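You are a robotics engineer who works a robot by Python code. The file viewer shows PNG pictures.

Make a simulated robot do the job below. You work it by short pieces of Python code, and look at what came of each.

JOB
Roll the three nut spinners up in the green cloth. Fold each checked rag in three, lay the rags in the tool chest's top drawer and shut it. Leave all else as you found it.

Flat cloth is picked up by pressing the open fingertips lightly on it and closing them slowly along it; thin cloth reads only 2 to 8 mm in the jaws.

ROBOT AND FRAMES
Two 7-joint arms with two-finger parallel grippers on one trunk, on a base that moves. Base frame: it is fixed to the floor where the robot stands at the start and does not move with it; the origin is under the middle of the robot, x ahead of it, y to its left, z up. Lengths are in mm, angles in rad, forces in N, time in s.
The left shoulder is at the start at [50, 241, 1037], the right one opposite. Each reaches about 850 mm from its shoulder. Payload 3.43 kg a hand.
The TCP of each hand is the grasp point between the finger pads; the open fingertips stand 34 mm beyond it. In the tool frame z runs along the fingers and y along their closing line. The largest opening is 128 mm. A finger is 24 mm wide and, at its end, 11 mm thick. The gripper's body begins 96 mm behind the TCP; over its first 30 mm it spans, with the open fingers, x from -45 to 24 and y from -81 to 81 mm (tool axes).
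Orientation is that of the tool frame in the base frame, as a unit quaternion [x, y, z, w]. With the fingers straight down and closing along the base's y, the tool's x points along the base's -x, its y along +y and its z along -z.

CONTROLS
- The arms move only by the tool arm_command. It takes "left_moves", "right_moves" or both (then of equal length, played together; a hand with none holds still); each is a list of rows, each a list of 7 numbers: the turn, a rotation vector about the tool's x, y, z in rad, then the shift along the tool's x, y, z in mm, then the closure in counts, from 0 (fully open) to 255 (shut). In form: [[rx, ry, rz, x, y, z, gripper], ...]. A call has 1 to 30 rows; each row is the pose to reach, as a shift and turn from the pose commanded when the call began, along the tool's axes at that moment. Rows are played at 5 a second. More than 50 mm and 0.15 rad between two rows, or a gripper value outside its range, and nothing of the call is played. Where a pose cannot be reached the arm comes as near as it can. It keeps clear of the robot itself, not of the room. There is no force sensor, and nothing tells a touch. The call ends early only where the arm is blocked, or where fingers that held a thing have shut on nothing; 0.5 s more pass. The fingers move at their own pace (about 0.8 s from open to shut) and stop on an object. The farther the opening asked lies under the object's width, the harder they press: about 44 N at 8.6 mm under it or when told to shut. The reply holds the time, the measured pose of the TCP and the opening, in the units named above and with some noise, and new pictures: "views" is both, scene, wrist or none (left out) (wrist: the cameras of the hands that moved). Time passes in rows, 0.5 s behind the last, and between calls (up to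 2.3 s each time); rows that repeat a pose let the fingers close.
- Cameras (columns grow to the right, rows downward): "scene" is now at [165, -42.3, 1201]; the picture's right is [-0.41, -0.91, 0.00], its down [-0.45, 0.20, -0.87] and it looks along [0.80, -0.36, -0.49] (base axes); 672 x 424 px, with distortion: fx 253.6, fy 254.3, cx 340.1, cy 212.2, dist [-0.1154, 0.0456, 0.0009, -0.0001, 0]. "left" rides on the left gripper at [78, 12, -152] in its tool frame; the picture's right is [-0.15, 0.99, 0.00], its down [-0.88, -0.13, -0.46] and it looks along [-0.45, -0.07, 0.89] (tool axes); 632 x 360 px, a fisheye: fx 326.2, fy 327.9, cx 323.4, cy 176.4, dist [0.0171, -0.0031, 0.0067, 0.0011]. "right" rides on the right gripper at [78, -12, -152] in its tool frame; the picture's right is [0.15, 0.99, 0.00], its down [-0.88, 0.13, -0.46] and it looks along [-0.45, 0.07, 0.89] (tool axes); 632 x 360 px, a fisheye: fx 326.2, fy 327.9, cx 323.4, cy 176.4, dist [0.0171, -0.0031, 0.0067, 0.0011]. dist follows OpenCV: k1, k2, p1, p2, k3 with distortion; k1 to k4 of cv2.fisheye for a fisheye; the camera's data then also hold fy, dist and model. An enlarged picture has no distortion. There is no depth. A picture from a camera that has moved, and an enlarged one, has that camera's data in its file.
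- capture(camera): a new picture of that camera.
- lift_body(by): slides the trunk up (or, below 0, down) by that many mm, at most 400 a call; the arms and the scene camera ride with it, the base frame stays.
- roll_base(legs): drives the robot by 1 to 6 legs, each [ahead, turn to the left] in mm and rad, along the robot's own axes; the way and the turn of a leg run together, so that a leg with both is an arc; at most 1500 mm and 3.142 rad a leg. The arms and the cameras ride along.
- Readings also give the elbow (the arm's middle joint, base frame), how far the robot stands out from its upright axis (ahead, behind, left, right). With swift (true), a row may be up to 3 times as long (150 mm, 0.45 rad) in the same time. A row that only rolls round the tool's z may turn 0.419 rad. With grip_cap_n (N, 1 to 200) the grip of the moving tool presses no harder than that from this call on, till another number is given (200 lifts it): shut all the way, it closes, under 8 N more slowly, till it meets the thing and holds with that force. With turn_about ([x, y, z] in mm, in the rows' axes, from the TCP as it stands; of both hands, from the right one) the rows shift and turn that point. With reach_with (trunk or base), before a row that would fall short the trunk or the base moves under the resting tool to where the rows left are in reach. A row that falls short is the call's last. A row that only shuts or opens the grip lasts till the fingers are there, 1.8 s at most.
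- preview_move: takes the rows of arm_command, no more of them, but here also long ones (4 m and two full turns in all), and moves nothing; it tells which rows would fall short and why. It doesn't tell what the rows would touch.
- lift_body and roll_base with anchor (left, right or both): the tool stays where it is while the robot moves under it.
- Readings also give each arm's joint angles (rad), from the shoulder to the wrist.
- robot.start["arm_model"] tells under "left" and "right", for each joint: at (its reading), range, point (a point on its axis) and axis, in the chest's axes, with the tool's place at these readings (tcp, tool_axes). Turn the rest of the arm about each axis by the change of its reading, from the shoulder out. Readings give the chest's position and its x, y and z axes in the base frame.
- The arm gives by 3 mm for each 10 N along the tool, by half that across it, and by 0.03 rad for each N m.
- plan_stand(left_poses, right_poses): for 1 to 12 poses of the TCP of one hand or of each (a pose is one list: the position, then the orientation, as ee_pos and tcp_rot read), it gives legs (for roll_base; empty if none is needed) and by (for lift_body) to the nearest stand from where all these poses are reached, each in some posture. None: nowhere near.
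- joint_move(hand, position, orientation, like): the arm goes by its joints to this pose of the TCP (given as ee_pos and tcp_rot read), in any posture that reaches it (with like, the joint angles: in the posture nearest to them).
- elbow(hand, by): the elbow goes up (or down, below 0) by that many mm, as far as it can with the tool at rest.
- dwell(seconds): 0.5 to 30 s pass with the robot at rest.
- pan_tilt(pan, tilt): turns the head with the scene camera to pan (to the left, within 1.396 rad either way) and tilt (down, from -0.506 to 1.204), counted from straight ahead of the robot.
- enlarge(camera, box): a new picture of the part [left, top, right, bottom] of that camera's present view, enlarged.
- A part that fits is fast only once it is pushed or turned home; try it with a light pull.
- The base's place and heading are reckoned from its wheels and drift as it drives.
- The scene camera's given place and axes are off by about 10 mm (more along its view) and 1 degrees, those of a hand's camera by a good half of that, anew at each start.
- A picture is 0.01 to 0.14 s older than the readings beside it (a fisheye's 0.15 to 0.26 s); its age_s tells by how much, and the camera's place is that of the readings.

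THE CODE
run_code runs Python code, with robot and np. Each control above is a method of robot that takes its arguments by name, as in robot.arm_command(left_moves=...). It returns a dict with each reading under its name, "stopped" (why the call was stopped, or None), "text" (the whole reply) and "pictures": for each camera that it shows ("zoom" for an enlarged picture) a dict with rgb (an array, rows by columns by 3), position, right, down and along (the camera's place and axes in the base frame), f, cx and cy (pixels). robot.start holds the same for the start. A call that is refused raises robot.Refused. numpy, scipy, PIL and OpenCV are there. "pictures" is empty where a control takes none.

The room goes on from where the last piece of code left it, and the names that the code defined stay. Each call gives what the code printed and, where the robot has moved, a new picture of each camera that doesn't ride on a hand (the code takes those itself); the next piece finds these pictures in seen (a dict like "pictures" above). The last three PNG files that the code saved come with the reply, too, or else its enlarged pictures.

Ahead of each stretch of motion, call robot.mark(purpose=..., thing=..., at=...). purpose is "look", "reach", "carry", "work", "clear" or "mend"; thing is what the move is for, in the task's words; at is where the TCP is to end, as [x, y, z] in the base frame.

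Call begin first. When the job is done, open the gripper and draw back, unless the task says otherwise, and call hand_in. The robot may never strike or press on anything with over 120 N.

Request:
begin()

```text
The code runs in /workdir/runs/start0.
time: 0.0
left_ee_pos: [365.8, -71.3, 1023.7]
left_tcp_rot: [0.0, 1.0, 0.0, 0.0]
left_gripper_width: 128.1
left_joint angles: [2.159, -0.005, -1.538, 1.374, -0.995, 1.703, -1.712]
left_elbow: [307.0, 219.0, 1209.0]
right_ee_pos: [263.4, -353.5, 1112.6]
right_tcp_rot: [0.001, 1.0, -0.001, 0.0]
right_gripper_width: 128.1
right_joint angles: [0.326, 2.36, 0.262, 1.871, -0.623, 1.834, -2.731]
right_elbow: [-3.0, -456.0, 1255.0]
trunk travel left (down, up): [-208.0, 193.0]
robot x, y, heading: [3.2, -1.9, 0.002]
stands out: [410.0, 280.0, 290.0, 530.0]
chest position: [-0.0, -0.0, 1036.6]
chest axes: [[1.0, 0.0, 0.0], [0.0, 1.0, 0.0], [0.0, 0.0, 1.0]]
head pan, tilt: [-0.419, 0.51]
at 0 s; pictures: scene
```

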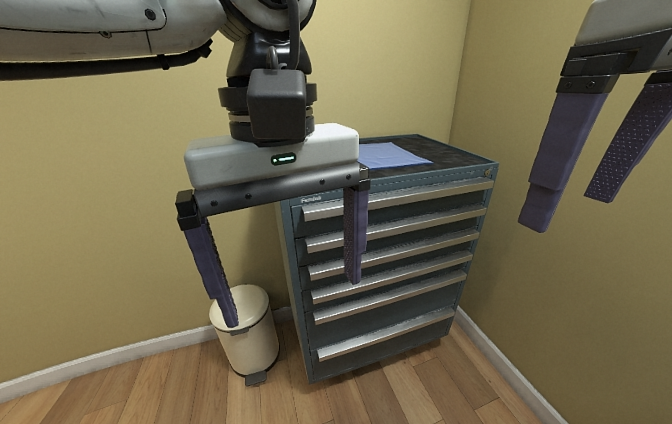

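```python
import json
from PIL import Image
print(robot.start.keys())
for k,v in robot.start.items():
    if k not in ('pictures','text'): print(k, v)
for c in ['scene','left','right']:
    r=robot.capture(camera=c)
    p=r['pictures'][c]
    print(c,{k:v for k,v in p.items() if k!='rgb'})
    Image.fromarray(p['rgb']).save(f'{c}.png')
```

```text
dict_keys(['stopped', 'text', 'time', 'left_ee_pos', 'left_tcp_rot', 'left_gripper_width', 'left_joint angles', 'left_elbow', 'right_ee_pos', 'right_tcp_rot', 'right_gripper_width', 'right_joint angles', 'right_elbow', 'trunk travel left (down, up)', 'robot x, y, heading', 'stands out', 'chest position', 'chest axes', 'head pan, tilt', 'pictures', 'arm_model'])
stopped None
time 0.0
left_ee_pos [365.8, -71.3, 1023.7]
left_tcp_rot [0.0, 1.0, 0.0, 0.0]
left_gripper_width 128.1
left_joint angles [2.159, -0.005, -1.538, 1.374, -0.995, 1.703, -1.712]
left_elbow [307.0, 219.0, 1209.0]
right_ee_pos [263.4, -353.5, 1112.6]
right_tcp_rot [0.001, 1.0, -0.001, 0.0]
right_gripper_width 128.1
right_joint angles [0.326, 2.36, 0.262, 1.871, -0.623, 1.834, -2.731]
right_elbow [-3.0, -456.0, 1255.0]
trunk travel left (down, up) [-208.0, 193.0]
robot x, y, heading [3.2, -1.9, 0.002]
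stands out [410.0, 280.0, 290.0, 530.0]
chest position [-0.0, -0.0, 1036.6]
chest axes [[1.0, 0.0, 0.0], [0.0, 1.0, 0.0], [0.0, 0.0, 1.0]]
head pan, tilt [-0.419, 0.51]
arm_model {'left': {'at': [2.15932, -0.00541, -1.53764, 1.37427, -0.99519, 1.70309, -1.71199], 'range': [[-1.15192, 2.96706], [-0.40143, 2.56563], [-2.56563, 2.56563], [0.03491, 2.51327], [-2.86234, 2.86234], [-2.00713, 2.00713], [-3.00197, 3.00197]], 'point': [[50.0, 176.8, 0.0], [50.0, 241.2, 0.0], [127.4, 240.6, 51.6], [307.4, 219.5, 172.6], [337.2, 129.1, 196.1], [365.8, -71.1, 223.1], [365.8, -71.1, 168.1]], 'axis': [[0.0, -1.0, 0.0], [-0.5551, 0.0, 0.8318], [-0.8318, 0.0054, -0.5551], [0.5547, -0.0332, -0.8314], [-0.1399, 0.9813, -0.1325], [0.99, 0.1412, 0.0002], [-0.0003, 0.0006, 1.0]], 'slides': [False, False, False, False, False, False, False], 'tcp': [365.8, -71.2, -12.9], 'tool_axes': [[-1.0, -0.0004, -0.0003], [-0.0004, 1.0, -0.0006], [0.0003, -0.0006, -1.0]]}, 'right': {'at': [0.32568, 2.35934, 0.26145, 1.87152, -0.62308, 1.83486, -2.73179], 'range': [[-1.15192, 2.96706], [-0.40143, 2.56563], [-2.56563, 2.56563], [0.03491, 2.51327], [-2.86234, 2.86234], [-2.00713, 2.00713], [-3.00197, 3.00197]], 'point': [[50.0, -176.7, 0.0], [50.0, -241.1, 0.0], [28.9, -306.7, 62.5], [-3.2, -456.0, 218.0], [82.5, -431.5, 258.7], [263.2, -353.2, 312.0], [263.2, -353.3, 257.0]], 'axis': [[0.0, -1.0, 0.0], [-0.9474, 0.0, -0.32], [-0.227, -0.7048, 0.6721], [-0.4628, 0.6853, 0.5624], [0.8857, 0.3839, 0.261], [-0.3974, 0.9176, -0.0012], [0.0005, -0.0011, -1.0]], 'slides': [False, False, False, False, False, False, False], 'tcp': [263.3, -353.4, 76.0], 'tool_axes': [[-1.0, 0.0012, -0.0005], [0.0012, 1.0, -0.0011], [0.0005, -0.0011, -1.0]]}}
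scene {'position': array([ 165. ,  -42.3, 1201. ]), 'right': array([-0.4069, -0.9135,  0.    ]), 'down': array([-0.4454,  0.1984, -0.8731]), 'along': array([ 0.7975, -0.3553, -0.4876]), 'f': 253.6, 'cx': 340.1, 'cy': 212.2, 'fy': 254.3, 'dist': array([-1.154e-01,  4.560e-02,  9.000e-04, -1.000e-04,  0.000e+00]), 'model': 'radial', 'age_s': 0.091}
left {'position': array([ 288.9,  -59.5, 1176.7]), 'right': array([ 0.1453,  0.9894, -0.001 ]), 'down': array([ 0.8804, -0.1288,  0.4565]), 'along': array([ 0.4516, -0.0672, -0.8897]), 'f': 326.2, 'cx': 323.4, 'cy': 176.4, 'fy': 327.9, 'dist': array([ 0.0171, -0.0031,  0.0067,  0.0011]), 'model': 'fisheye', 'age_s': 0.212}
right {'position': array([ 186. , -365.8, 1264.6]), 'right': array([-0.146 ,  0.9893, -0.0015]), 'down': array([0.8803, 0.1306, 0.4561]), 'along': array([ 0.4514,  0.0653, -0.8899]), 'f': 326.2, 'cx': 323.4, 'cy': 176.4, 'fy': 327.9, 'dist': array([ 0.0171, -0.0031,  0.0067,  0.0011]), 'model': 'fisheye', 'age_s': 0.247}
at 0 s; pictures: scene.png, left.png, right.png
```

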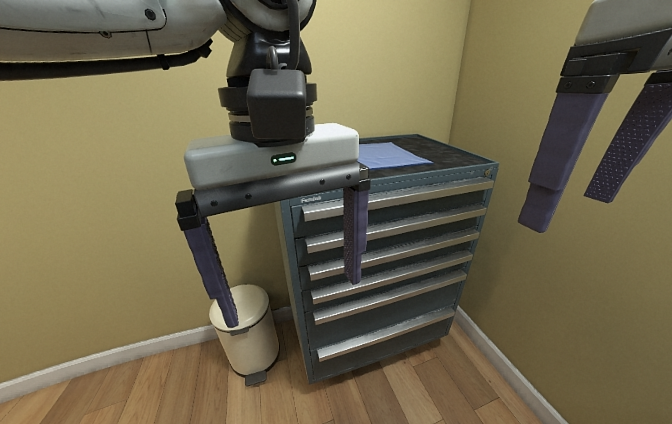

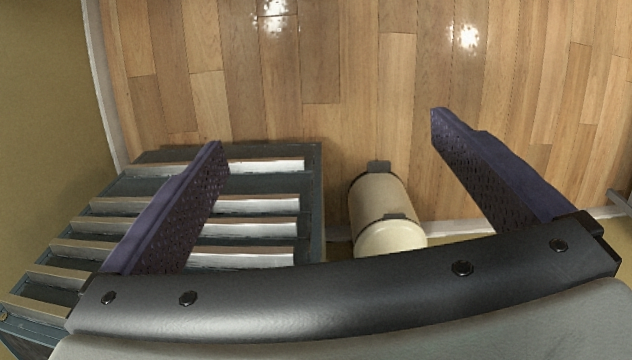

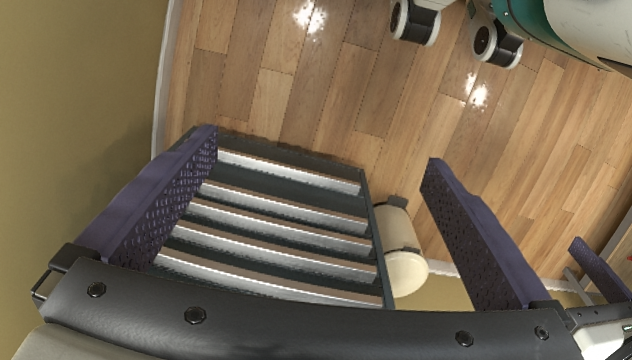

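```python
import pickle,os
def save(p,name,scale=1):
    im=Image.fromarray(p['rgb'])
    if scale!=1: im=im.resize((int(im.width*scale),int(im.height*scale)),Image.LANCZOS)
    im.save(name+'.png')
P={}
P['s0']=robot.capture(camera='scene')['pictures']['scene']
robot.mark(purpose='look',thing='green cloth, nut spinners and checked rags',at=[365.8,-71.3,1023.7])
r=robot.pan_tilt(pan=1.0,tilt=0.45)
print(r['text'])
P['s1']=r['pictures']['scene']
```

```text
time: 1.9
left_ee_pos: [365.8, -71.3, 1023.7]
left_tcp_rot: [0.0, 1.0, 0.0, 0.0]
left_gripper_width: 128.1
left_joint angles: [2.159, -0.005, -1.538, 1.374, -0.995, 1.703, -1.712]
left_elbow: [307.0, 219.0, 1209.0]
right_ee_pos: [263.3, -353.5, 1112.6]
right_tcp_rot: [0.001, 1.0, -0.001, 0.0]
right_gripper_width: 128.1
right_joint angles: [0.326, 2.36, 0.262, 1.871, -0.623, 1.834, -2.731]
right_elbow: [-3.0, -456.0, 1255.0]
trunk travel left (down, up): [-208.0, 193.0]
robot x, y, heading: [3.2, -1.9, 0.002]
stands out: [410.0, 280.0, 290.0, 530.0]
chest position: [-0.0, -0.0, 1036.6]
chest axes: [[1.0, 0.0, 0.0], [0.0, 1.0, 0.0], [0.0, 0.0, 1.0]]
head pan, tilt: [1.002, 0.449]
at 2 s; pictures: scene
```

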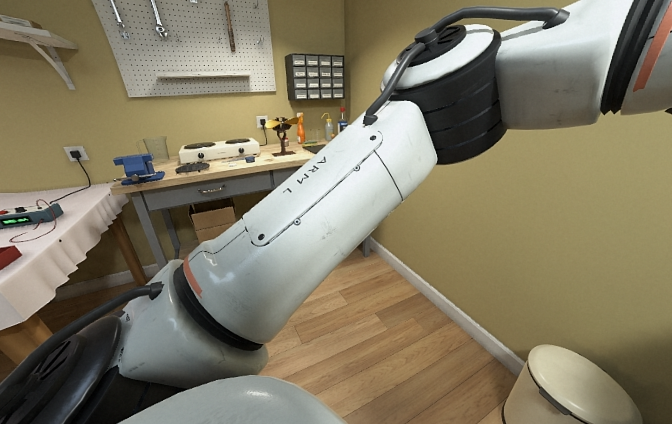

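```python
r=robot.enlarge(camera='scene',box=[100,90,360,250]); save(r['pictures']['zoom'],'a')
print({k:v for k,v in r['pictures']['zoom'].items() if k!='rgb'}, r['pictures']['zoom']['rgb'].shape)
r=robot.enlarge(camera='scene',box=[0,150,200,350]); save(r['pictures']['zoom'],'b')
```

```text
{'position': array([ 126.9,   88.9, 1207.2]), 'right': array([ 0.8422, -0.5391,  0.    ]), 'down': array([-0.2342, -0.3659, -0.9007]), 'along': array([ 0.4856,  0.7586, -0.4344]), 'f': 609.5, 'cx': 622.7, 'cy': 321.1, 'age_s': 0.117} (422, 672, 3)
at 2 s; pictures: a.png, b.png
```

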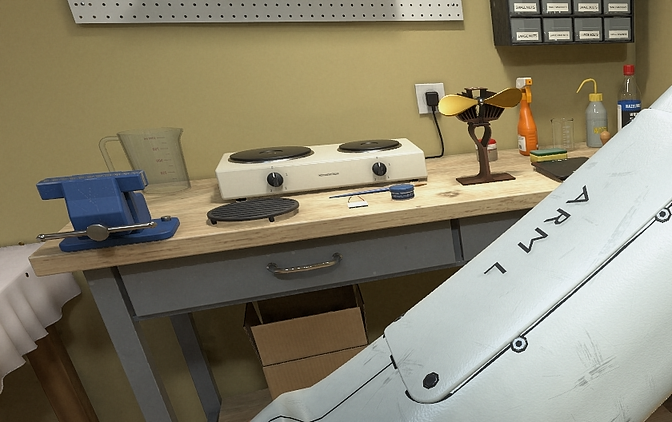

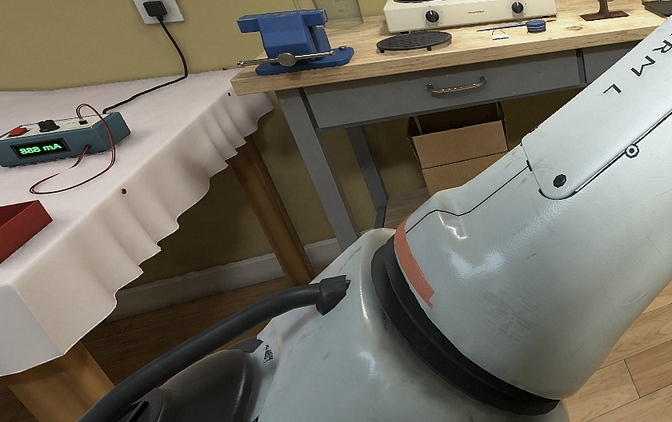

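```python
r=robot.pan_tilt(pan=-1.39,tilt=0.45)
P['s2']=r['pictures']['scene']
```

```text
at 5 s; pictures: scene
```

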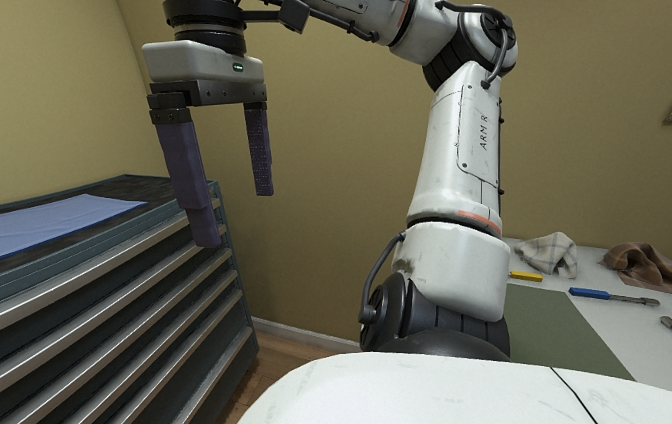

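```python
r=robot.enlarge(camera='scene',box=[480,210,672,400]); save(r['pictures']['zoom'],'a')
print({k:v for k,v in P['s2'].items() if k!='rgb'})
import cv2
def ray(p,u,v):
    f=p['f']; fy=p.get('fy',f)
    K=np.array([[f,0,p['cx']],[0,fy,p['cy']],[0,0,1.]])
    pt=np.array([[[u,v]]],float)
    m=p.get('model')
    if m=='fisheye':
        x,y=cv2.fisheye.undistortPoints(pt,K,np.array(p['dist'],float).reshape(4,1))[0,0]
    elif m is not None and 'dist' in p:
        x,y=cv2.undistortPointsIter(pt,K,np.array(p['dist'],float),None,None,(3,100,1e-9))[0,0]
    else:
        x,y=(u-p['cx'])/f,(v-p['cy'])/fy
    d=np.array(p['right'])*x+np.array(p['down'])*y+np.array(p['along'])
    return np.array(p['position'],float), d/np.linalg.norm(d)
def hit(p,u,v,z):
    o,d=ray(p,u,v); return o+d*(z-o[2])/d[2]
def proj(p,X):
    X=np.atleast_2d(np.array(X,float))-np.array(p['position'])
    c=np.stack([X@np.array(p['right']),X@np.array(p['down']),X@np.array(p['along'])],1)
    f=p['f']; fy=p.get('fy',f)
    K=np.array([[f,0,p['cx']],[0,fy,p['cy']],[0,0,1.]])
    m=p.get('model')
    if m=='fisheye':
        return cv2.fisheye.projectPoints(c.reshape(-1,1,3),np.zeros(3),np.zeros(3),K,np.array(p['dist'],float).reshape(4,1))[0].reshape(-1,2)
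    D=np.array(p['dist'],float) if (m is not None and 'dist' in p) else np.zeros(5)
    return cv2.projectPoints(c.reshape(-1,1,3),np.zeros(3),np.zeros(3),K,D)[0].reshape(-1,2)
def tri(obs):
    A=np.zeros((3,3));b=np.zeros(3)
    rs=[ray(*o) for o in obs]
    for o,d in rs:
        M=np.eye(3)-np.outer(d,d);A+=M;b+=M@o
    X=np.linalg.solve(A,b)
    return X,[round(float(np.linalg.norm(np.cross(X-o,d))),1) for o,d in rs]
np.set_printoptions(precision=1,suppress=True)
s0=P['s0'];s1=P['s1'];s2=P['s2']
print('chest bottom fl',hit(s0,308,384,40),'fr',hit(s0,450,332,40))
print('wall base',hit(s0,0,402,0),hit(s0,290,320,0),hit(s0,455,322,0),hit(s0,556,423,0), hit(s2,255,330,0),hit(s2,355,354,0))
print('bin',hit(s0,255,380,0))
for z in (750,800,850,900):
    print(z,'cloth',hit(s2,565,292,z),hit(s2,632,380,z),'rag',hit(s2,550,268,z),hit(s2,640,280,z),'far edge',hit(s2,505,238,z))
print('chest corner',tri([(s0,498,163),(s2,216,181)]), tri([(s0,416,134),(s2,125,175)]))
print('s1 floor', hit(s1,370,250,0),hit(s1,520,378,0),hit(s1,160,283,0),hit(s1,60,300,0), hit(s1,45,365,0))
for z in (750,800): print(hit(s1,0,268,z),hit(s1,110,186,z))
```

```text
{'position': array([  89.1, -103.8, 1207.2]), 'right': array([-0.9836, -0.1805,  0.    ]), 'down': array([-0.0784,  0.4272, -0.9008]), 'along': array([ 0.1626, -0.886 , -0.4343]), 'f': 253.6, 'cx': 340.1, 'cy': 212.2, 'fy': 254.3, 'dist': array([-1.154e-01,  4.560e-02,  9.000e-04, -1.000e-04,  0.000e+00]), 'model': 'radial', 'age_s': 0.119}
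chest bottom fl [ 728.  -140.7   40. ] fr [ 665.1 -892.3   40. ]
wall base [1228.7 1041.8    0. ] [1116.8 -159.4    0. ] [ 718.1 -994.     0. ] [  195.4 -1006.4     0. ] [ 739.7 -966.2    0. ] [ 162.1 -928.1    0. ]
bin [858.  74.   0.]
750 cloth [-408.  -670.8  750. ] [-379.2 -453.1  750. ] rag [-425.6 -774.4  750. ] [-642.6 -762.2  750. ] far edge [-355.6 -935.8  750. ]
800 cloth [-353.7 -608.8  800. ] [-328.  -414.9  800. ] rag [-369.3 -701.1  800. ] [-562.6 -690.2  800. ] far edge [-307.  -844.8  800. ]
850 cloth [-299.3 -546.8  850. ] [-276.8 -376.7  850. ] rag [-313.  -627.7  850. ] [-482.5 -618.2  850. ] far edge [-258.3 -753.8  850. ]
900 cloth [-244.9 -484.8  900. ] [-225.6 -338.5  900. ] rag [-256.8 -554.4  900. ] [-402.5 -546.2  900. ] far edge [-209.7 -662.9  900. ]
chest corner (array([ 630.9, -788.8,  957.9]), [9.7, 9.7]) (array([1089.7, -839.7,  945.7]), [12.5, 12.5])
s1 floor [1295.  1447.7    0. ] [1219.9  192.1    0. ] [-246.4 1912.3    0. ] [-816.7 2076.5    0. ] [-711.  1518.8    0. ]
[-410.  1112.7  750. ] [-295.9 1902.7  750. ]
[-351.3 1000.8  800. ] [-249.7 1704.3  800. ]
at 5 s; pictures: a.png
```

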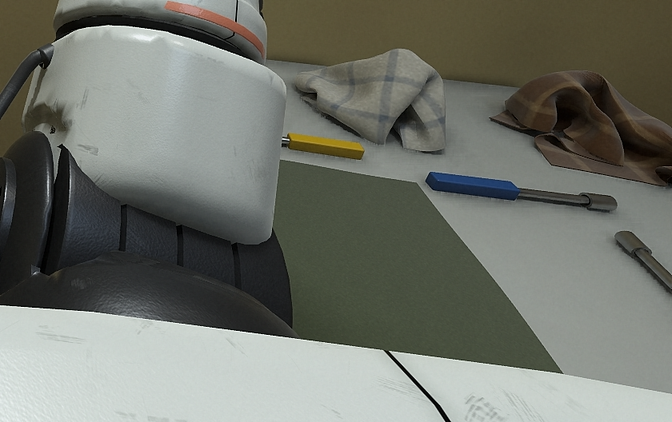

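```python
r=robot.pan_tilt(pan=1.39,tilt=0.45)
P['s3']=r['pictures']['scene']
```

```text
at 7 s; pictures: scene
```

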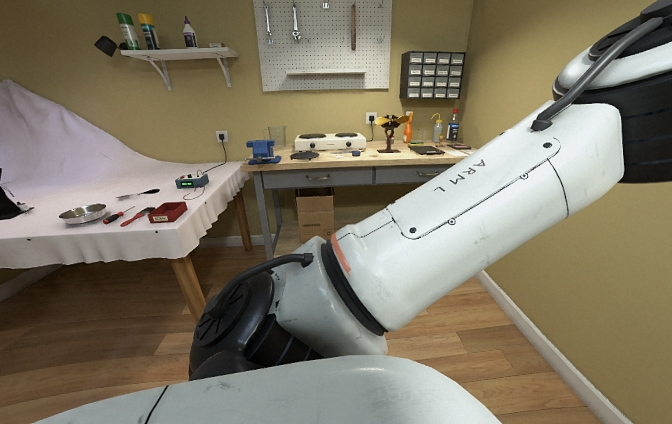

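```python
robot.mark(purpose='reach',thing='work table with the green cloth',at=[-450,10,1024])
r=robot.pan_tilt(pan=0.0,tilt=0.7)
R=380
r=robot.roll_base(legs=[[-R*np.pi/2,-np.pi/2]])
print(r['text'])
P['s4']=r['pictures']['scene']
```

```text
time: 13.6
left_ee_pos: [-439.7, 5.3, 1023.6]
left_tcp_rot: [0.7, 0.714, 0.0, 0.0]
left_gripper_width: 128.1
left_joint angles: [2.159, -0.005, -1.538, 1.374, -0.997, 1.703, -1.712]
left_elbow: [-150.0, 70.0, 1209.0]
right_ee_pos: [-724.2, 102.7, 1112.3]
right_tcp_rot: [0.7, 0.714, 0.0, 0.0]
right_gripper_width: 128.1
right_joint angles: [0.326, 2.358, 0.262, 1.873, -0.623, 1.834, -2.73]
right_elbow: [-832.0, 367.0, 1254.0]
trunk travel left (down, up): [-208.0, 193.0]
robot x, y, heading: [-373.6, 369.6, -1.554]
stands out: [410.0, 280.0, 290.0, 530.0]
chest position: [-376.0, 372.8, 1036.6]
chest axes: [[0.0197, -0.9998, -0.0004], [0.9998, 0.0197, 0.0001], [0.0, -0.0004, 1.0]]
head pan, tilt: [0.0, 0.7]
cut short: leg 1
at 14 s; pictures: scene
```

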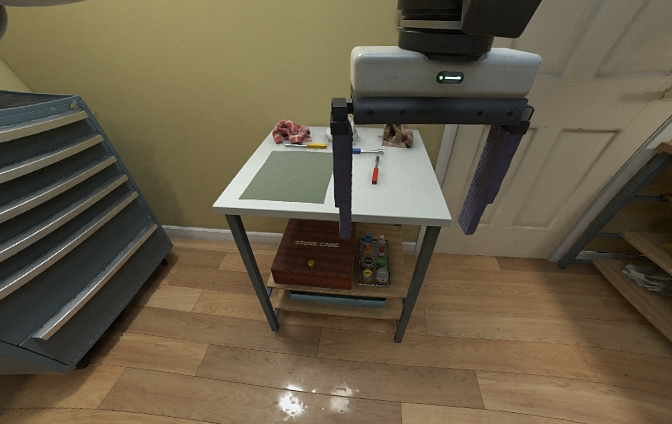

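```python
print(r['stopped'])
r=robot.enlarge(camera='scene',box=[205,100,465,240]); save(r['pictures']['zoom'],'a',1.5); P['z4']=r['pictures']['zoom']
r=robot.enlarge(camera='scene',box=[260,105,430,190]); save(r['pictures']['zoom'],'b',1.5); P['z4b']=r['pictures']['zoom']
r=robot.enlarge(camera='scene',box=[552,220,672,330]); save(r['pictures']['zoom'],'c')
s4=P['s4']
print(hit(s4,274,331,0),hit(s4,398,342,0))
print('wall',hit(s4,200,238,0),hit(s4,430,257,0))
for z in (720,750,780,800):
    print(z,hit(s4,212,207,z),hit(s4,452,220,z),hit(s4,418,130,z),hit(s4,273,129,z))
print('cloth corner', tri([(s4,333,153),(s2,565,292)]))
```

```text
None
[ -48.4 -318.4    0. ] [-629.2 -278.8    0. ]
wall [ 582.9 -913.2    0. ] [-898.6 -787.2    0. ]
720 [  20.9 -358.7  720. ] [-674.1 -314.8  720. ] [-720.7 -956.2  720. ] [ -28.3 -952.1  720. ]
750 [  -4.6 -322.   750. ] [-654.5 -281.   750. ] [-698.1 -880.7  750. ] [ -50.7 -876.8  750. ]
780 [ -30.2 -285.3  780. ] [-634.9 -247.1  780. ] [-675.5 -805.2  780. ] [ -73.1 -801.6  780. ]
800 [ -47.3 -260.8  800. ] [-621.9 -224.5  800. ] [-660.4 -754.8  800. ] [ -88.  -751.4  800. ]
cloth corner (array([-337.2, -587.8,  796.6]), [16.8, 16.8])
at 14 s; pictures: a.png, b.png, c.png
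```

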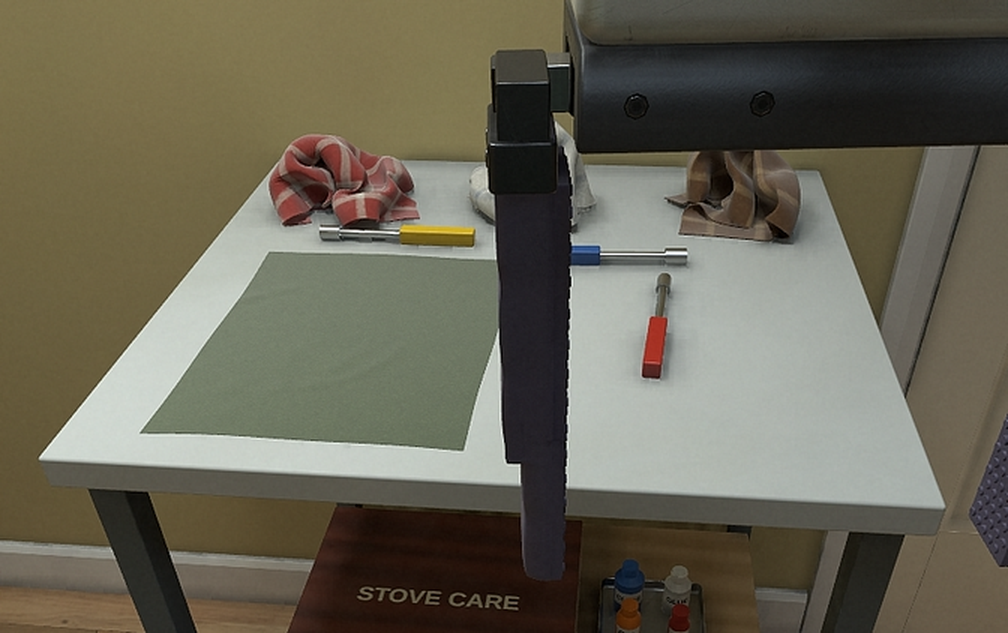

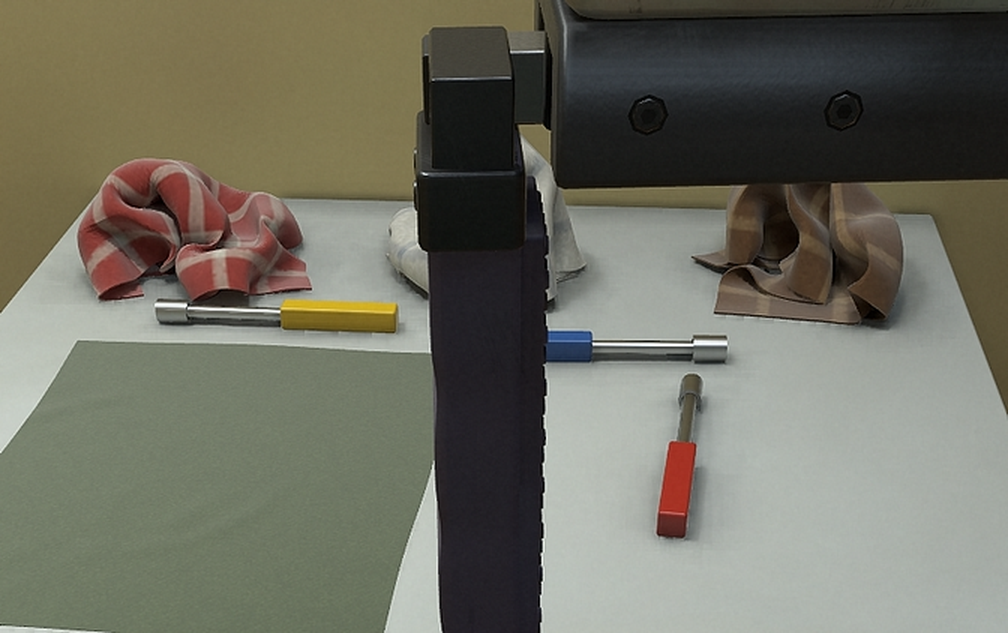

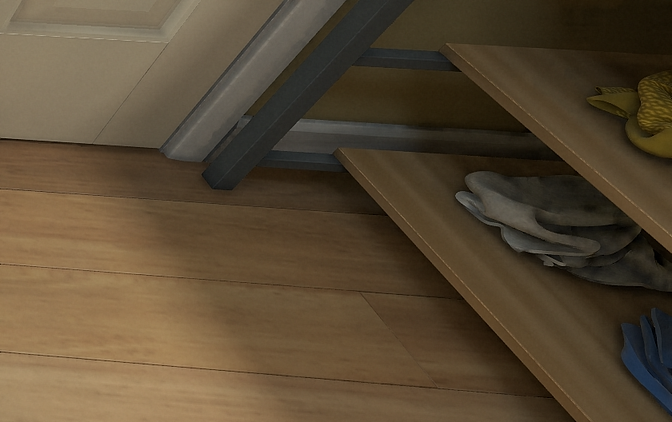

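```python
for c in ['left','right']:
    r=robot.capture(camera=c); P[c+'4']=r['pictures'][c]; save(P[c+'4'],c,1.5)
r=robot.enlarge(camera='scene',box=[0,70,200,390]); save(r['pictures']['zoom'],'c'); P['z4c']=r['pictures']['zoom']
```

```text
at 14 s; pictures: left.png, right.png, c.png
```

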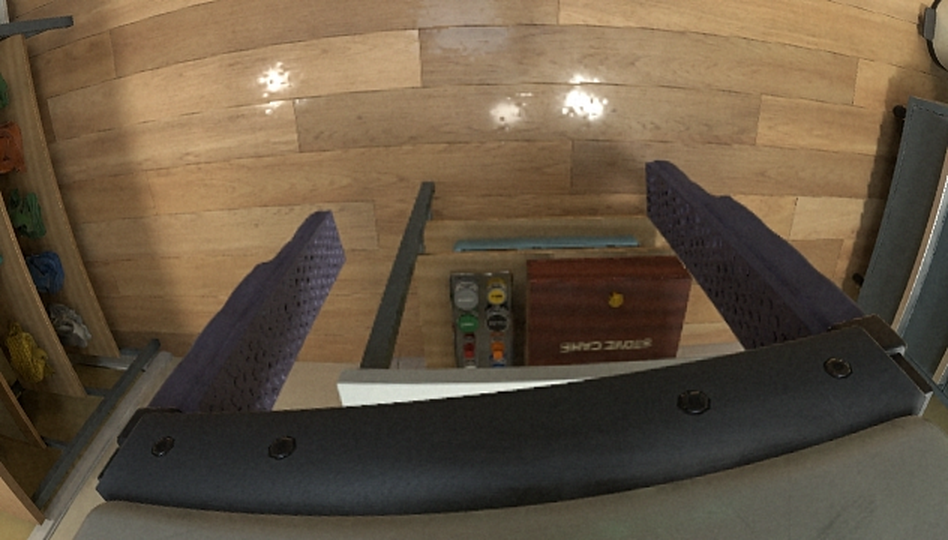

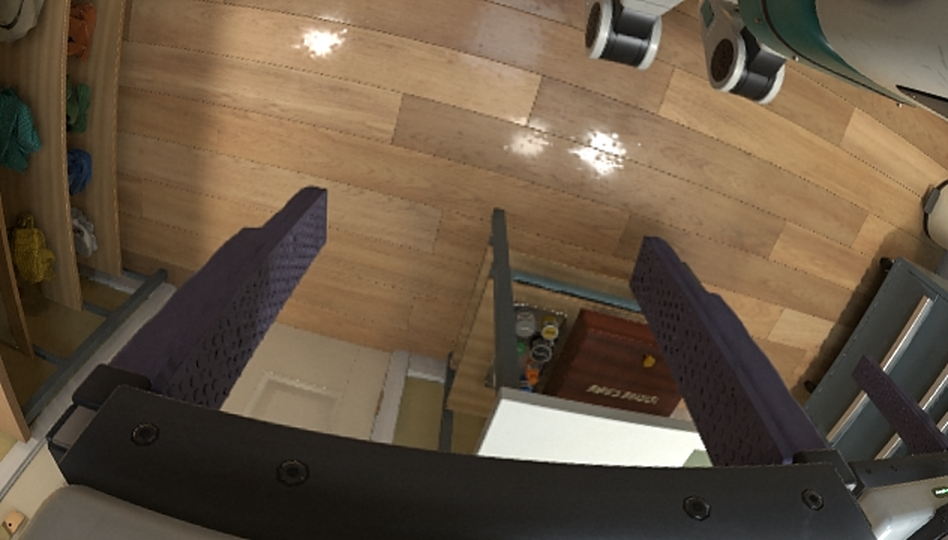

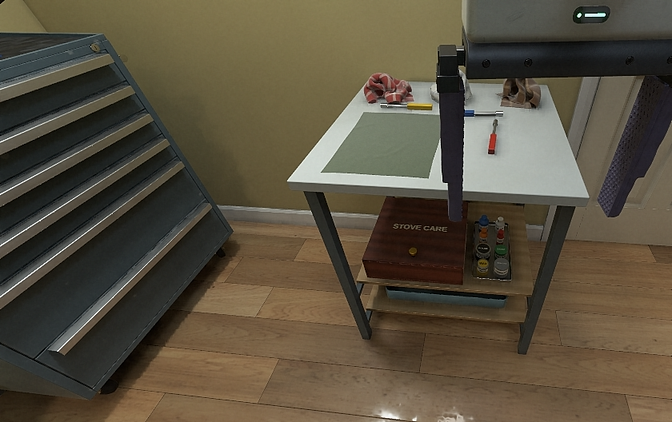

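```python
L4=P['left4'];R4=P['right4'];z4=P['z4']
print('corner',tri([(z4,945/1.5,508/1.5),(L4,339/1.5,383/1.5),(R4,499/1.5,397/1.5)]))
print('corner',tri([(L4,339/1.5,383/1.5),(R4,499/1.5,397/1.5)]))
print('foot',tri([(s4,398,342),(L4,428/1.5,182/1.5),(R4,499/1.5,209/1.5)]), hit(L4,428/1.5,182/1.5,0),hit(R4,499/1.5,209/1.5,0))
print('casters',hit(R4,640/1.5,68/1.5,40),hit(R4,765/1.5,103/1.5,40))
from scipy.spatial.transform import Rotation as Rot
AM=robot.start['arm_model']
def fk_chest(hand,q,full=False):
    m=AM[hand]; R=np.eye(3); t=np.zeros(3); pts=[];axs=[]
    for i in range(7):
        a=np.array(m['axis'][i]); a=a/np.linalg.norm(a); p=np.array(m['point'][i])
        pts.append(R@p+t); axs.append(R@a)
        Ri=Rot.from_rotvec(a*(q[i]-m['at'][i])).as_matrix()
        t=R@(p-Ri@p)+t; R=R@Ri
    T=np.array(m['tool_axes']).T
    if full: return R@np.array(m['tcp'])+t, R@T, np.array(pts), np.array(axs)
    return R@np.array(m['tcp'])+t, R@T
for h in ('left','right'):
    print(h, fk_chest(h,[0]*7,True))
```

```text
corner (array([-642.4, -262.3,  766.5]), [1.8, 6.7, 4.9])
corner (array([-642.6, -263. ,  764.3]), [5.8, 5.8])
foot (array([-620.7, -267.8,   25.6]), [2.9, 10.0, 8.3]) [-618.8 -266.7    0. ] [-621.  -285.5    0. ]
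casters [-341.9  167.1   40. ] [ 39.6 173.7  40. ]
left (array([  49.9,  241.2, -846. ]), array([[-1.,  0., -0.],
       [ 0.,  1.,  0.],
       [ 0.,  0., -1.]]), array([[  50. ,  176.8,    0. ],
       [  50. ,  241.2,    0. ],
       [  50. ,  241.1,  -93. ],
       [  69.9,  241.2, -310. ],
       [  49.9,  241.2, -406. ],
       [  50. ,  241.1, -610. ],
       [  50. ,  241.2, -665. ]]), array([[ 0., -1.,  0.],
       [ 1.,  0., -0.],
       [ 0., -0.,  1.],
       [ 0., -1., -0.],
       [-0., -0.,  1.],
       [-0., -1., -0.],
       [ 0., -0.,  1.]]))
right (array([  50.1, -241. , -846. ]), array([[-1.,  0.,  0.],
       [ 0.,  1., -0.],
       [-0., -0., -1.]]), array([[  50. , -176.7,    0. ],
       [  50. , -241.1,    0. ],
       [  50. , -241.1,  -93. ],
       [  70.1, -241.1, -310.1],
       [  50.1, -241.1, -406. ],
       [  50.1, -241.1, -610. ],
       [  50.1, -241.1, -665. ]]), array([[ 0., -1.,  0.],
       [-1.,  0., -0.],
       [ 0., -0., -1.],
       [ 0., -1.,  0.],
       [ 0., -0., -1.],
       [ 0., -1.,  0.],
       [ 0., -0., -1.]]))
at 14 s; pictures: none, as the robot has not moved
```

```python
r=robot.enlarge(camera='right',box=[360,0,632,140]); save(r['pictures']['zoom'],'a',1.3)
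r=robot.enlarge(camera='right',box=[0,0,130,230]); save(r['pictures']['zoom'],'b',1.3)
z=765
for n,(u,v) in dict(fl=(39,460),fr=(945,508),br=(820,171),bl=(280,155),g_fl=(141,433),g_fr=(462,450),g_bl=(268,252),red_h=(651,378),red_s=(665,276),yel_s=(320,236),yel_h=(474,238),blue_s=(688,258),redrag=(345,215),brownrag=(735,235)).items():
    print(n,hit(z4,u/1.5,v/1.5,z))
```

```text
fl [ -17.5 -305.4  765. ]
fr [-644.4 -266.7  765. ]
br [-688.5 -844.5  765. ]
bl [ -62.6 -880.4  765. ]
g_fl [ -79.4 -338.4  765. ]
g_fr [-317.1 -322.9  765. ]
g_bl [-105.9 -630.8  765. ]
red_h [-460.8 -418.4  765. ]
red_s [-488.1 -589.3  765. ]
yel_s [-150.  -666.8  765. ]
yel_h [-304.8 -665.4  765. ]
blue_s [-513.7 -626.2  765. ]
redrag [-166.9 -716.6  765. ]
brownrag [-566.6 -677.4  765. ]
at 14 s; pictures: a.png, b.png
```

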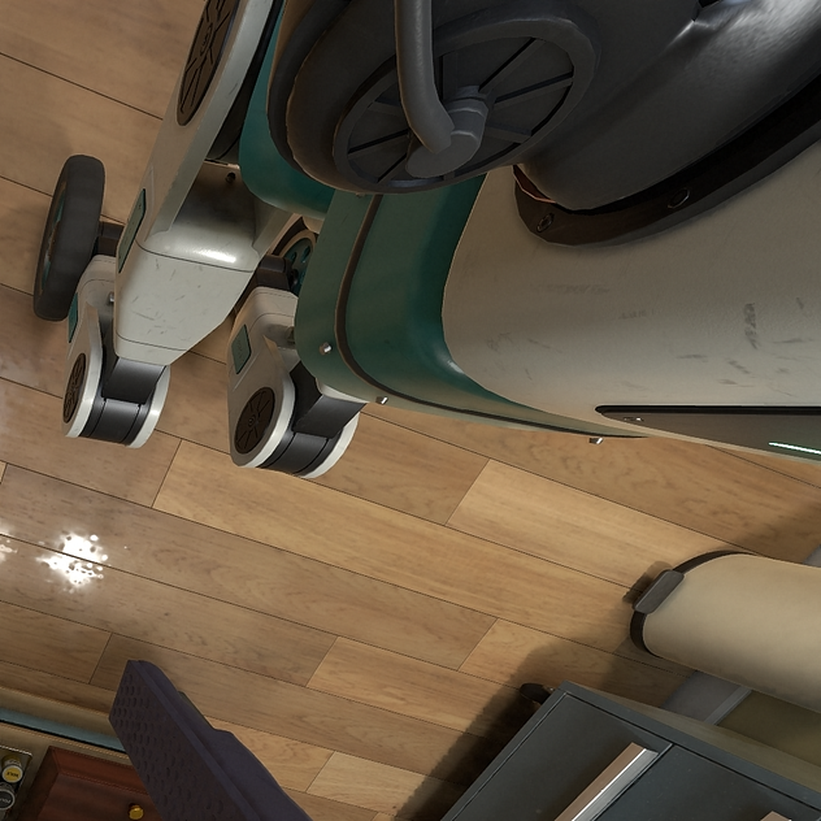

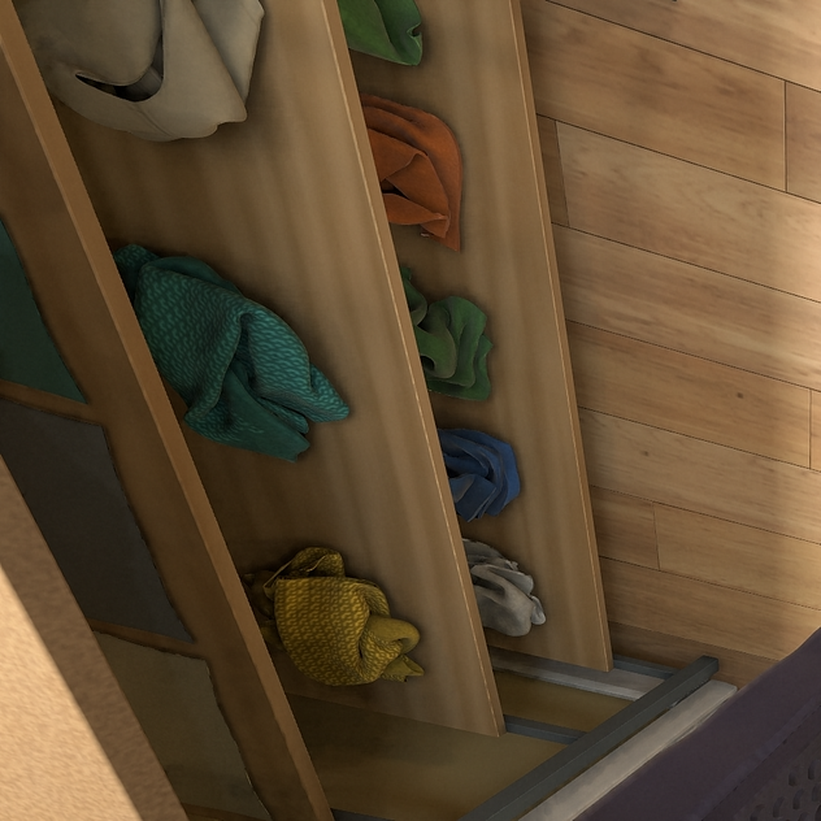

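```python
from scipy.optimize import least_squares
def Rz(a): return Rot.from_rotvec([0,0,a]).as_matrix()
def Ry(a): return Rot.from_rotvec([0,a,0]).as_matrix()
def Rx(a): return Rot.from_rotvec([a,0,0]).as_matrix()
DOWN=np.diag([-1.,1,-1])
def ik(hand,p,R,q0,w=0.02):
    lo,hi=np.array(AM[hand]['range']).T
    q0=np.clip(q0,lo+1e-3,hi-1e-3)
    def res(q):
        pp,RR=fk_chest(hand,q)
        return np.r_[(pp-p)/100,Rot.from_matrix(RR@R.T).as_rotvec()*2,w*(q-q0)]
    s=least_squares(res,q0,bounds=(lo,hi),max_nfev=60)
    pp,RR=fk_chest(hand,s.x)
    return s.x,np.linalg.norm(pp-p),np.linalg.norm(Rot.from_matrix(RR@R.T).as_rotvec())
# side grip: tool z=-Y, tool x up
SIDE=np.array([[0,0,1.],[1,0,0],[0,-1,0]]).T
SIDE[:,1]=np.cross(SIDE[:,2],SIDE[:,0])
print(SIDE,np.linalg.det(SIDE))
np.set_printoptions(precision=2,suppress=True,linewidth=160)
for Yr in (-40,20,80):
  for zc in (1037,970):
    print('Yr',Yr,zc)
    for X,a in ((150,0),(220,np.pi),(220,0),(290,np.pi)):
        p=np.array([X+250,228-Yr,782-zc]); R=Ry(a)@SIDE
        best=None
        for q0 in ([0.6,0.8,-0.5,1.2,-1.0,1.5,0],[0.6,0.8,-0.5,1.2,1.0,-1.5,0],[0.6,0.8,-0.5,1.2,-1.0,1.5,2],[0.6,0.8,-0.5,1.2,-1.0,1.5,-2]):
            q,e,er=ik('left',p,R,np.array(q0),0.005)
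            if best is None or e+er*100<best[1]+best[2]*100-0.3: best=(q,e,er)
        print('  ',X,round(a,1),best[0],round(best[1],1),round(best[2],3))
```

```text
[[ 0. -1.  0.]
 [ 0.  0. -1.]
 [ 1.  0.  0.]] 1.0
Yr -40 1037
   150 0 [ 0.16  0.66  0.07  1.32 -0.94  1.77 -1.57] 0.0 0.0
   220 3.1 [ 0.6   0.84 -0.66  0.98 -0.56  1.65  1.32] 0.0 0.0
   220 0 [ 0.48  0.64 -0.16  0.98 -0.95  1.8  -1.66] 0.0 0.0
   290 3.1 [ 1.03  0.48 -0.55  0.14 -0.96  1.97  1.16] 0.2 0.001
Yr -40 970
   150 0 [ 0.18  0.65  0.19  1.49 -0.92  1.77 -1.35] 0.0 0.0
   220 3.1 [ 0.63  0.96 -0.66  1.17 -0.47  1.56  1.45] 0.0 0.0
   220 0 [ 0.47  0.68 -0.07  1.17 -0.92  1.77 -1.45] 0.0 0.0
   290 3.1 [ 0.89  0.69 -0.63  0.7  -0.69  1.77  1.45] 0.0 0.0
Yr 20 1037
   150 0 [ 0.12  0.59  0.01  1.48 -0.98  1.63 -1.52] 0.0 0.0
   220 3.1 [ 0.56  0.83 -0.7   1.16 -0.55  1.46  1.35] 0.0 0.0
   220 0 [ 0.41  0.57 -0.17  1.16 -0.98  1.66 -1.59] 0.0 0.0
   290 3.1 [ 0.81  0.57 -0.65  0.68 -0.73  1.67  1.34] 0.0 0.0
Yr 20 970
   150 0 [ 0.15  0.6   0.11  1.64 -0.97  1.62 -1.31] 0.0 0.0
   220 3.1 [ 0.62  0.94 -0.7   1.34 -0.48  1.38  1.47] 0.0 0.0
   220 0 [ 0.42  0.61 -0.09  1.34 -0.96  1.63 -1.39] 0.0 0.0
   290 3.1 [ 0.85  0.72 -0.75  0.93 -0.58  1.55  1.48] 0.0 0.0
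Yr 80 1037
   150 0 [ 0.11  0.53 -0.08  1.59 -1.04  1.49 -1.48] 0.0 0.0
   220 3.1 [ 0.56  0.78 -0.75  1.29 -0.57  1.3   1.38] 0.0 0.0
   220 0 [ 0.38  0.5  -0.22  1.29 -1.03  1.53 -1.54] 0.0 0.0
   290 3.1 [ 0.78  0.57 -0.76  0.87 -0.66  1.48  1.37] 0.0 0.0
Yr 80 970
   150 0 [ 0.15  0.55 -0.01  1.75 -1.03  1.47 -1.28] 0.0 0.0
   220 3.1 [ 0.63  0.88 -0.76  1.46 -0.52  1.22  1.51] 0.0 0.0
   220 0 [ 0.41  0.54 -0.16  1.46 -1.02  1.49 -1.35] 0.0 0.0
   290 3.1 [ 0.81  0.67 -0.75  1.08 -0.63  1.39  1.53] 0.0 0.0
at 14 s; pictures: none, as the robot has not moved
```

```python
from scipy.interpolate import PchipInterpolator
# table frame in base frame
TH=-1.640; TO=np.array([-331.,-286.,0.]); TR=Rz(TH)
def W2B(p): return TO+TR@np.array(p,float)
def B2W(p): return TR.T@(np.array(p,float)-TO)
LAST={}
CMD={}
def upd(r):
    for k,v in r.items():
        if k not in('pictures','text'): LAST[k]=v
def meas(h):
    return B2W(LAST[h+'_ee_pos']), TR.T@Rot.from_quat(LAST[h+'_tcp_rot']).as_matrix()
def sync(hs=('left','right')):
    for h in hs:
        p,R=meas(h); g=CMD[h][2] if h in CMD else 0
        CMD[h]=(p,R,g)
def G(w): return float(np.clip(255*(1-w/128.),0,255))
def cam(p):
    q=dict(p); q['position']=B2W(p['position'])
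    for k in('right','down','along'): q[k]=TR.T@np.array(p[k])
    return q
def shot(c,name=None,scale=1):
    r=robot.capture(camera=c); p=cam(r['pictures'][c])
    if name: save(p,name,scale)
    return p
def zoom(c,box,name=None,scale=1):
    r=robot.enlarge(camera=c,box=[int(b) for b in box]); p=cam(r['pictures']['zoom'])
    if name: save(p,name,scale)
    return p
def mark(purpose,thing,at): robot.mark(purpose=purpose,thing=thing,at=[float(x) for x in W2B(at)])
def state():
    for h in('left','right'):
        p,R=meas(h); print(h,p,'cmd-d',p-CMD[h][0],'rot err %.3f'%np.linalg.norm(Rot.from_matrix(R@CMD[h][1].T).as_rotvec()),'w',LAST[h+'_gripper_width'],'q',LAST[h+'_joint angles'],'elb',B2W(LAST[h+'_elbow']).round())
    x,y,a=LAST['robot x, y, heading']; print('robot',B2W([x,y,0])[:2],'hd %.3f'%(a-TH),'chest',B2W(LAST['chest position']),'t',LAST['time'],'stopped',LAST['stopped'])
def plan(wps,step=40,astep=0.13,ns=None):
    # wps: {hand:[(p,R,g),...]} (None keeps the previous value); returns {hand:[(p,R,g)] per row}
    full={}
    for h,l in wps.items():
        cur=CMD[h]; o=[cur]
        for w in l:
            w=tuple(w)+(None,)*(3-len(w))
            cur=(cur[0] if w[0] is None else np.array(w[0],float),cur[1] if w[1] is None else w[1],cur[2] if w[2] is None else w[2]); o.append(cur)
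        full[h]=o
    m=max(len(o) for o in full.values())
    for o in full.values():
        while len(o)<m: o.append(o[-1])
    steps=step if hasattr(step,'__len__') else [step]*(m-1)
    n=[]
    for i in range(m-1):
        k=1
        for o in full.values():
            d=np.linalg.norm(o[i+1][0]-o[i][0]); rv=Rot.from_matrix(o[i][1].T@o[i+1][1]).as_rotvec()
            k=max(k,int(np.ceil(d/steps[i]-1e-6)),int(np.ceil(np.linalg.norm(rv)/astep-1e-6)))
        n.append(k if ns is None or ns[i] is None else ns[i])
    for it in range(60):
        T=np.r_[0,np.cumsum(n)]; out={}; bad=set()
        for h,o in full.items():
            pts=np.array([w[0] for w in o])
            f=PchipInterpolator(T,pts,axis=0) if m>2 else (lambda t:pts[0]+(pts[1]-pts[0])*t/T[-1])
            rows=[]; prev=o[0]
            for t in range(1,T[-1]+1):
                i=np.searchsorted(T,t)-1; s=(t-T[i])/n[i]
                R=o[i][1]@Rot.from_rotvec(s*Rot.from_matrix(o[i][1].T@o[i+1][1]).as_rotvec()).as_matrix()
                w=(np.array(f(t)),R,o[i][2]+s*(o[i+1][2]-o[i][2]))
                if np.linalg.norm(w[0]-prev[0])>49: bad.add(i)
                rows.append(w); prev=w
            out[h]=rows
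        if not bad: break
        for i in bad: n[i]+=1
    return out
def torows(h,rows):
    p0,R0,_=CMD[h]
    return [[*map(float,Rot.from_matrix(R0.T@R).as_rotvec()),*map(float,R0.T@(p-p0)),int(round(g))] for p,R,g in rows]
def play(out,views='none',**kw):
    N=len(next(iter(out.values()))); i=0; r=None
    while i<N:
        k=min(30,N-i)
        args={h+'_moves':torows(h,rows[i:i+k]) for h,rows in out.items()}
        r=robot.arm_command(views=views if i+k>=N else 'none',**args,**kw); upd(r)
        for h,rows in out.items(): CMD[h]=rows[i+k-1]
        extra=[l for l in r['text'].split('\n') if l and l.split(':')[0] not in LAST and not l.startswith('at ')]
        known=('time','left_','right_','trunk travel','robot x','stands out','chest','head pan','at ')
        extra=[l for l in r['text'].split('\n') if l and not l.startswith(known)]
        if extra: print('NOTE',extra)
        if r['stopped']:
            print('STOPPED',r['stopped']); sync(list(out)); return r
        i+=k
    return r
def go(left=None,right=None,step=40,astep=0.13,ns=None,**kw):
    w={h:l for h,l in(('left',left),('right',right)) if l is not None}
    return play(plan(w,step,astep,ns),**kw)
def prev(left=None,right=None,step=40,astep=0.13,ns=None):
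    w={h:l for h,l in(('left',left),('right',right)) if l is not None}
    out=plan(w,step,astep,ns); N=len(next(iter(out.values())))
    idx=list(range(N)) if N<=30 else sorted(set(np.linspace(0,N-1,30).round().astype(int)))
    r=robot.preview_move(**{h+'_moves':torows(h,[rows[i] for i in idx]) for h,rows in out.items()})
    print(N,'rows:',r['text'][:700]); return r
def drive(legs,**kw):
    r=robot.roll_base(legs=[[float(a),float(b)] for a,b in legs],**kw); upd(r); sync()
    known=('time','left_','right_','trunk travel','robot x','stands out','chest','head pan','at ')
    print([l for l in r['text'].split('\n') if l and not l.startswith(known)],r['stopped']); return r
def base():
    x,y,a=LAST['robot x, y, heading']; p=B2W([x,y,0]); return np.array([p[0],p[1],a-TH])
def arc(s,l):
    x,y,a=s; d,t=l
    if abs(t)<1e-6: return np.array([x+d*np.cos(a),y+d*np.sin(a),a])
    R=d/t; return np.array([x+R*(np.sin(a+t)-np.sin(a)),y-R*(np.cos(a+t)-np.cos(a)),a+t])
r=robot.dwell(seconds=0.5); upd(r); sync(); state()
b=base(); Rb=Rz(b[2])
tgt=np.array([b[0],b[1],0])+Rb@np.array([340,300,1020])
prev(left=[(tgt,None)])
def res(v):
    e=arc(arc(b,(v[0],v[1])),(v[0],v[2])); return [e[0]+262,e[1]-20,e[2]*300]
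v=least_squares(res,[200,.4,-.5]).x; print(v)
```

```text
left [-283.58 -128.72 1023.8 ] cmd-d [0. 0. 0.] rot err 0.000 w 128.1 q [2.159, -0.005, -1.538, 1.374, -0.997, 1.703, -1.712] elb [-368.  156. 1209.]
right [-361.27 -419.28 1112.5 ] cmd-d [0. 0. 0.] rot err 0.000 w 128.1 q [0.326, 2.358, 0.262, 1.873, -0.623, 1.836, -2.73] elb [-618. -545. 1254.]
robot [-651.28  -87.95] hd 0.086 chest [-654.7   -90.59 1036.6 ] t 14.1 stopped None
10 rows: every row is in reach
[203.8    0.41  -0.5 ]
at 14 s; pictures: scene
```

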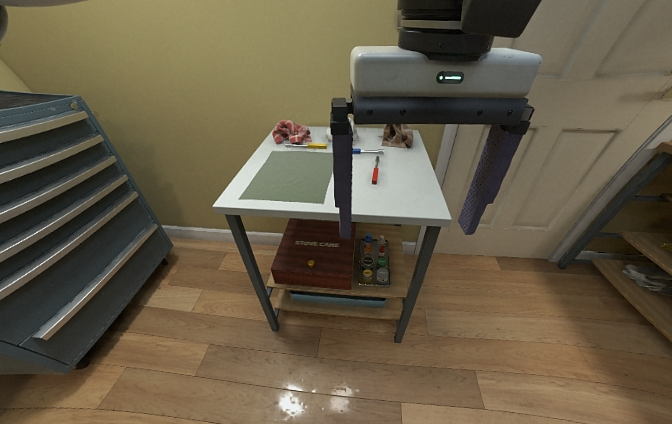

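```python
mark('reach','nut spinners on the table',[80,320,1020])
go(left=[(tgt,None)],step=45)
P['s5']=shot('scene'); P['z5']=zoom('scene',[205,100,465,240],'a',1.5)
r=drive([[v[0],v[1]],[v[0],v[2]]]); state(); print(LAST['stands out'])
P['s6']=cam(r['pictures']['scene'])
```

```text
NOTE ["left joints allow a turn about the tool's z of: [0.698, -5.411]"]
[] None
left [  67.84  321.36 1020.  ] cmd-d [0. 0. 0.] rot err 0.000 w 128.1 q [2.218, 1.122, -1.58, 1.967, -1.061, 1.976, -2.192] elb [-106.  531. 1129.]
right [  -8.08 -333.16 1112.2 ] cmd-d [0. 0. 0.] rot err 0.000 w 128.1 q [0.326, 2.356, 0.264, 1.874, -0.623, 1.834, -2.728] elb [-273. -439. 1254.]
robot [-271.79   20.76] hd 0.008 chest [-273.89   17.8  1036.8 ] t 19.6 stopped None
[390.0, 280.0, 570.0, 530.0]
at 20 s; pictures: scene, a.png
```

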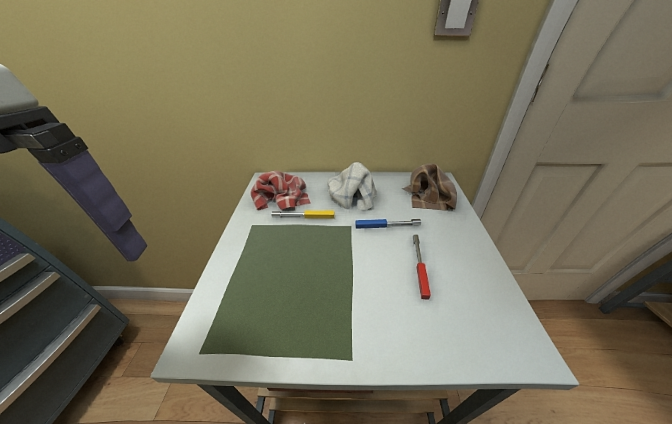

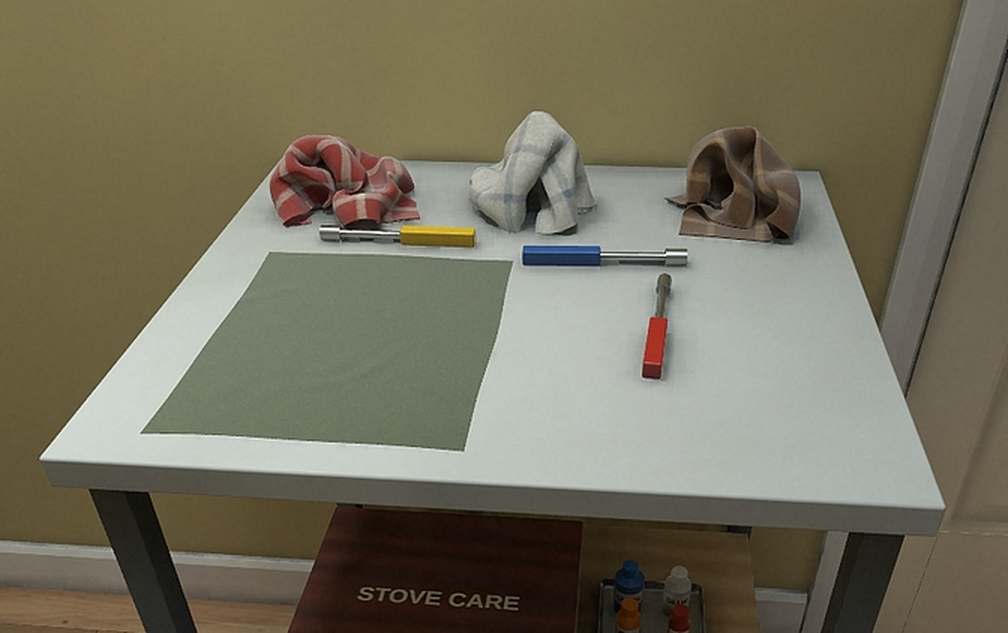

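```python
P['L6']=shot('left','left',1.6); P['R6']=shot('right','right',1.6)
P['z6']=zoom('scene',[140,150,590,400],'a',1.6)
```

```text
at 20 s; pictures: left.png, right.png, a.png
```

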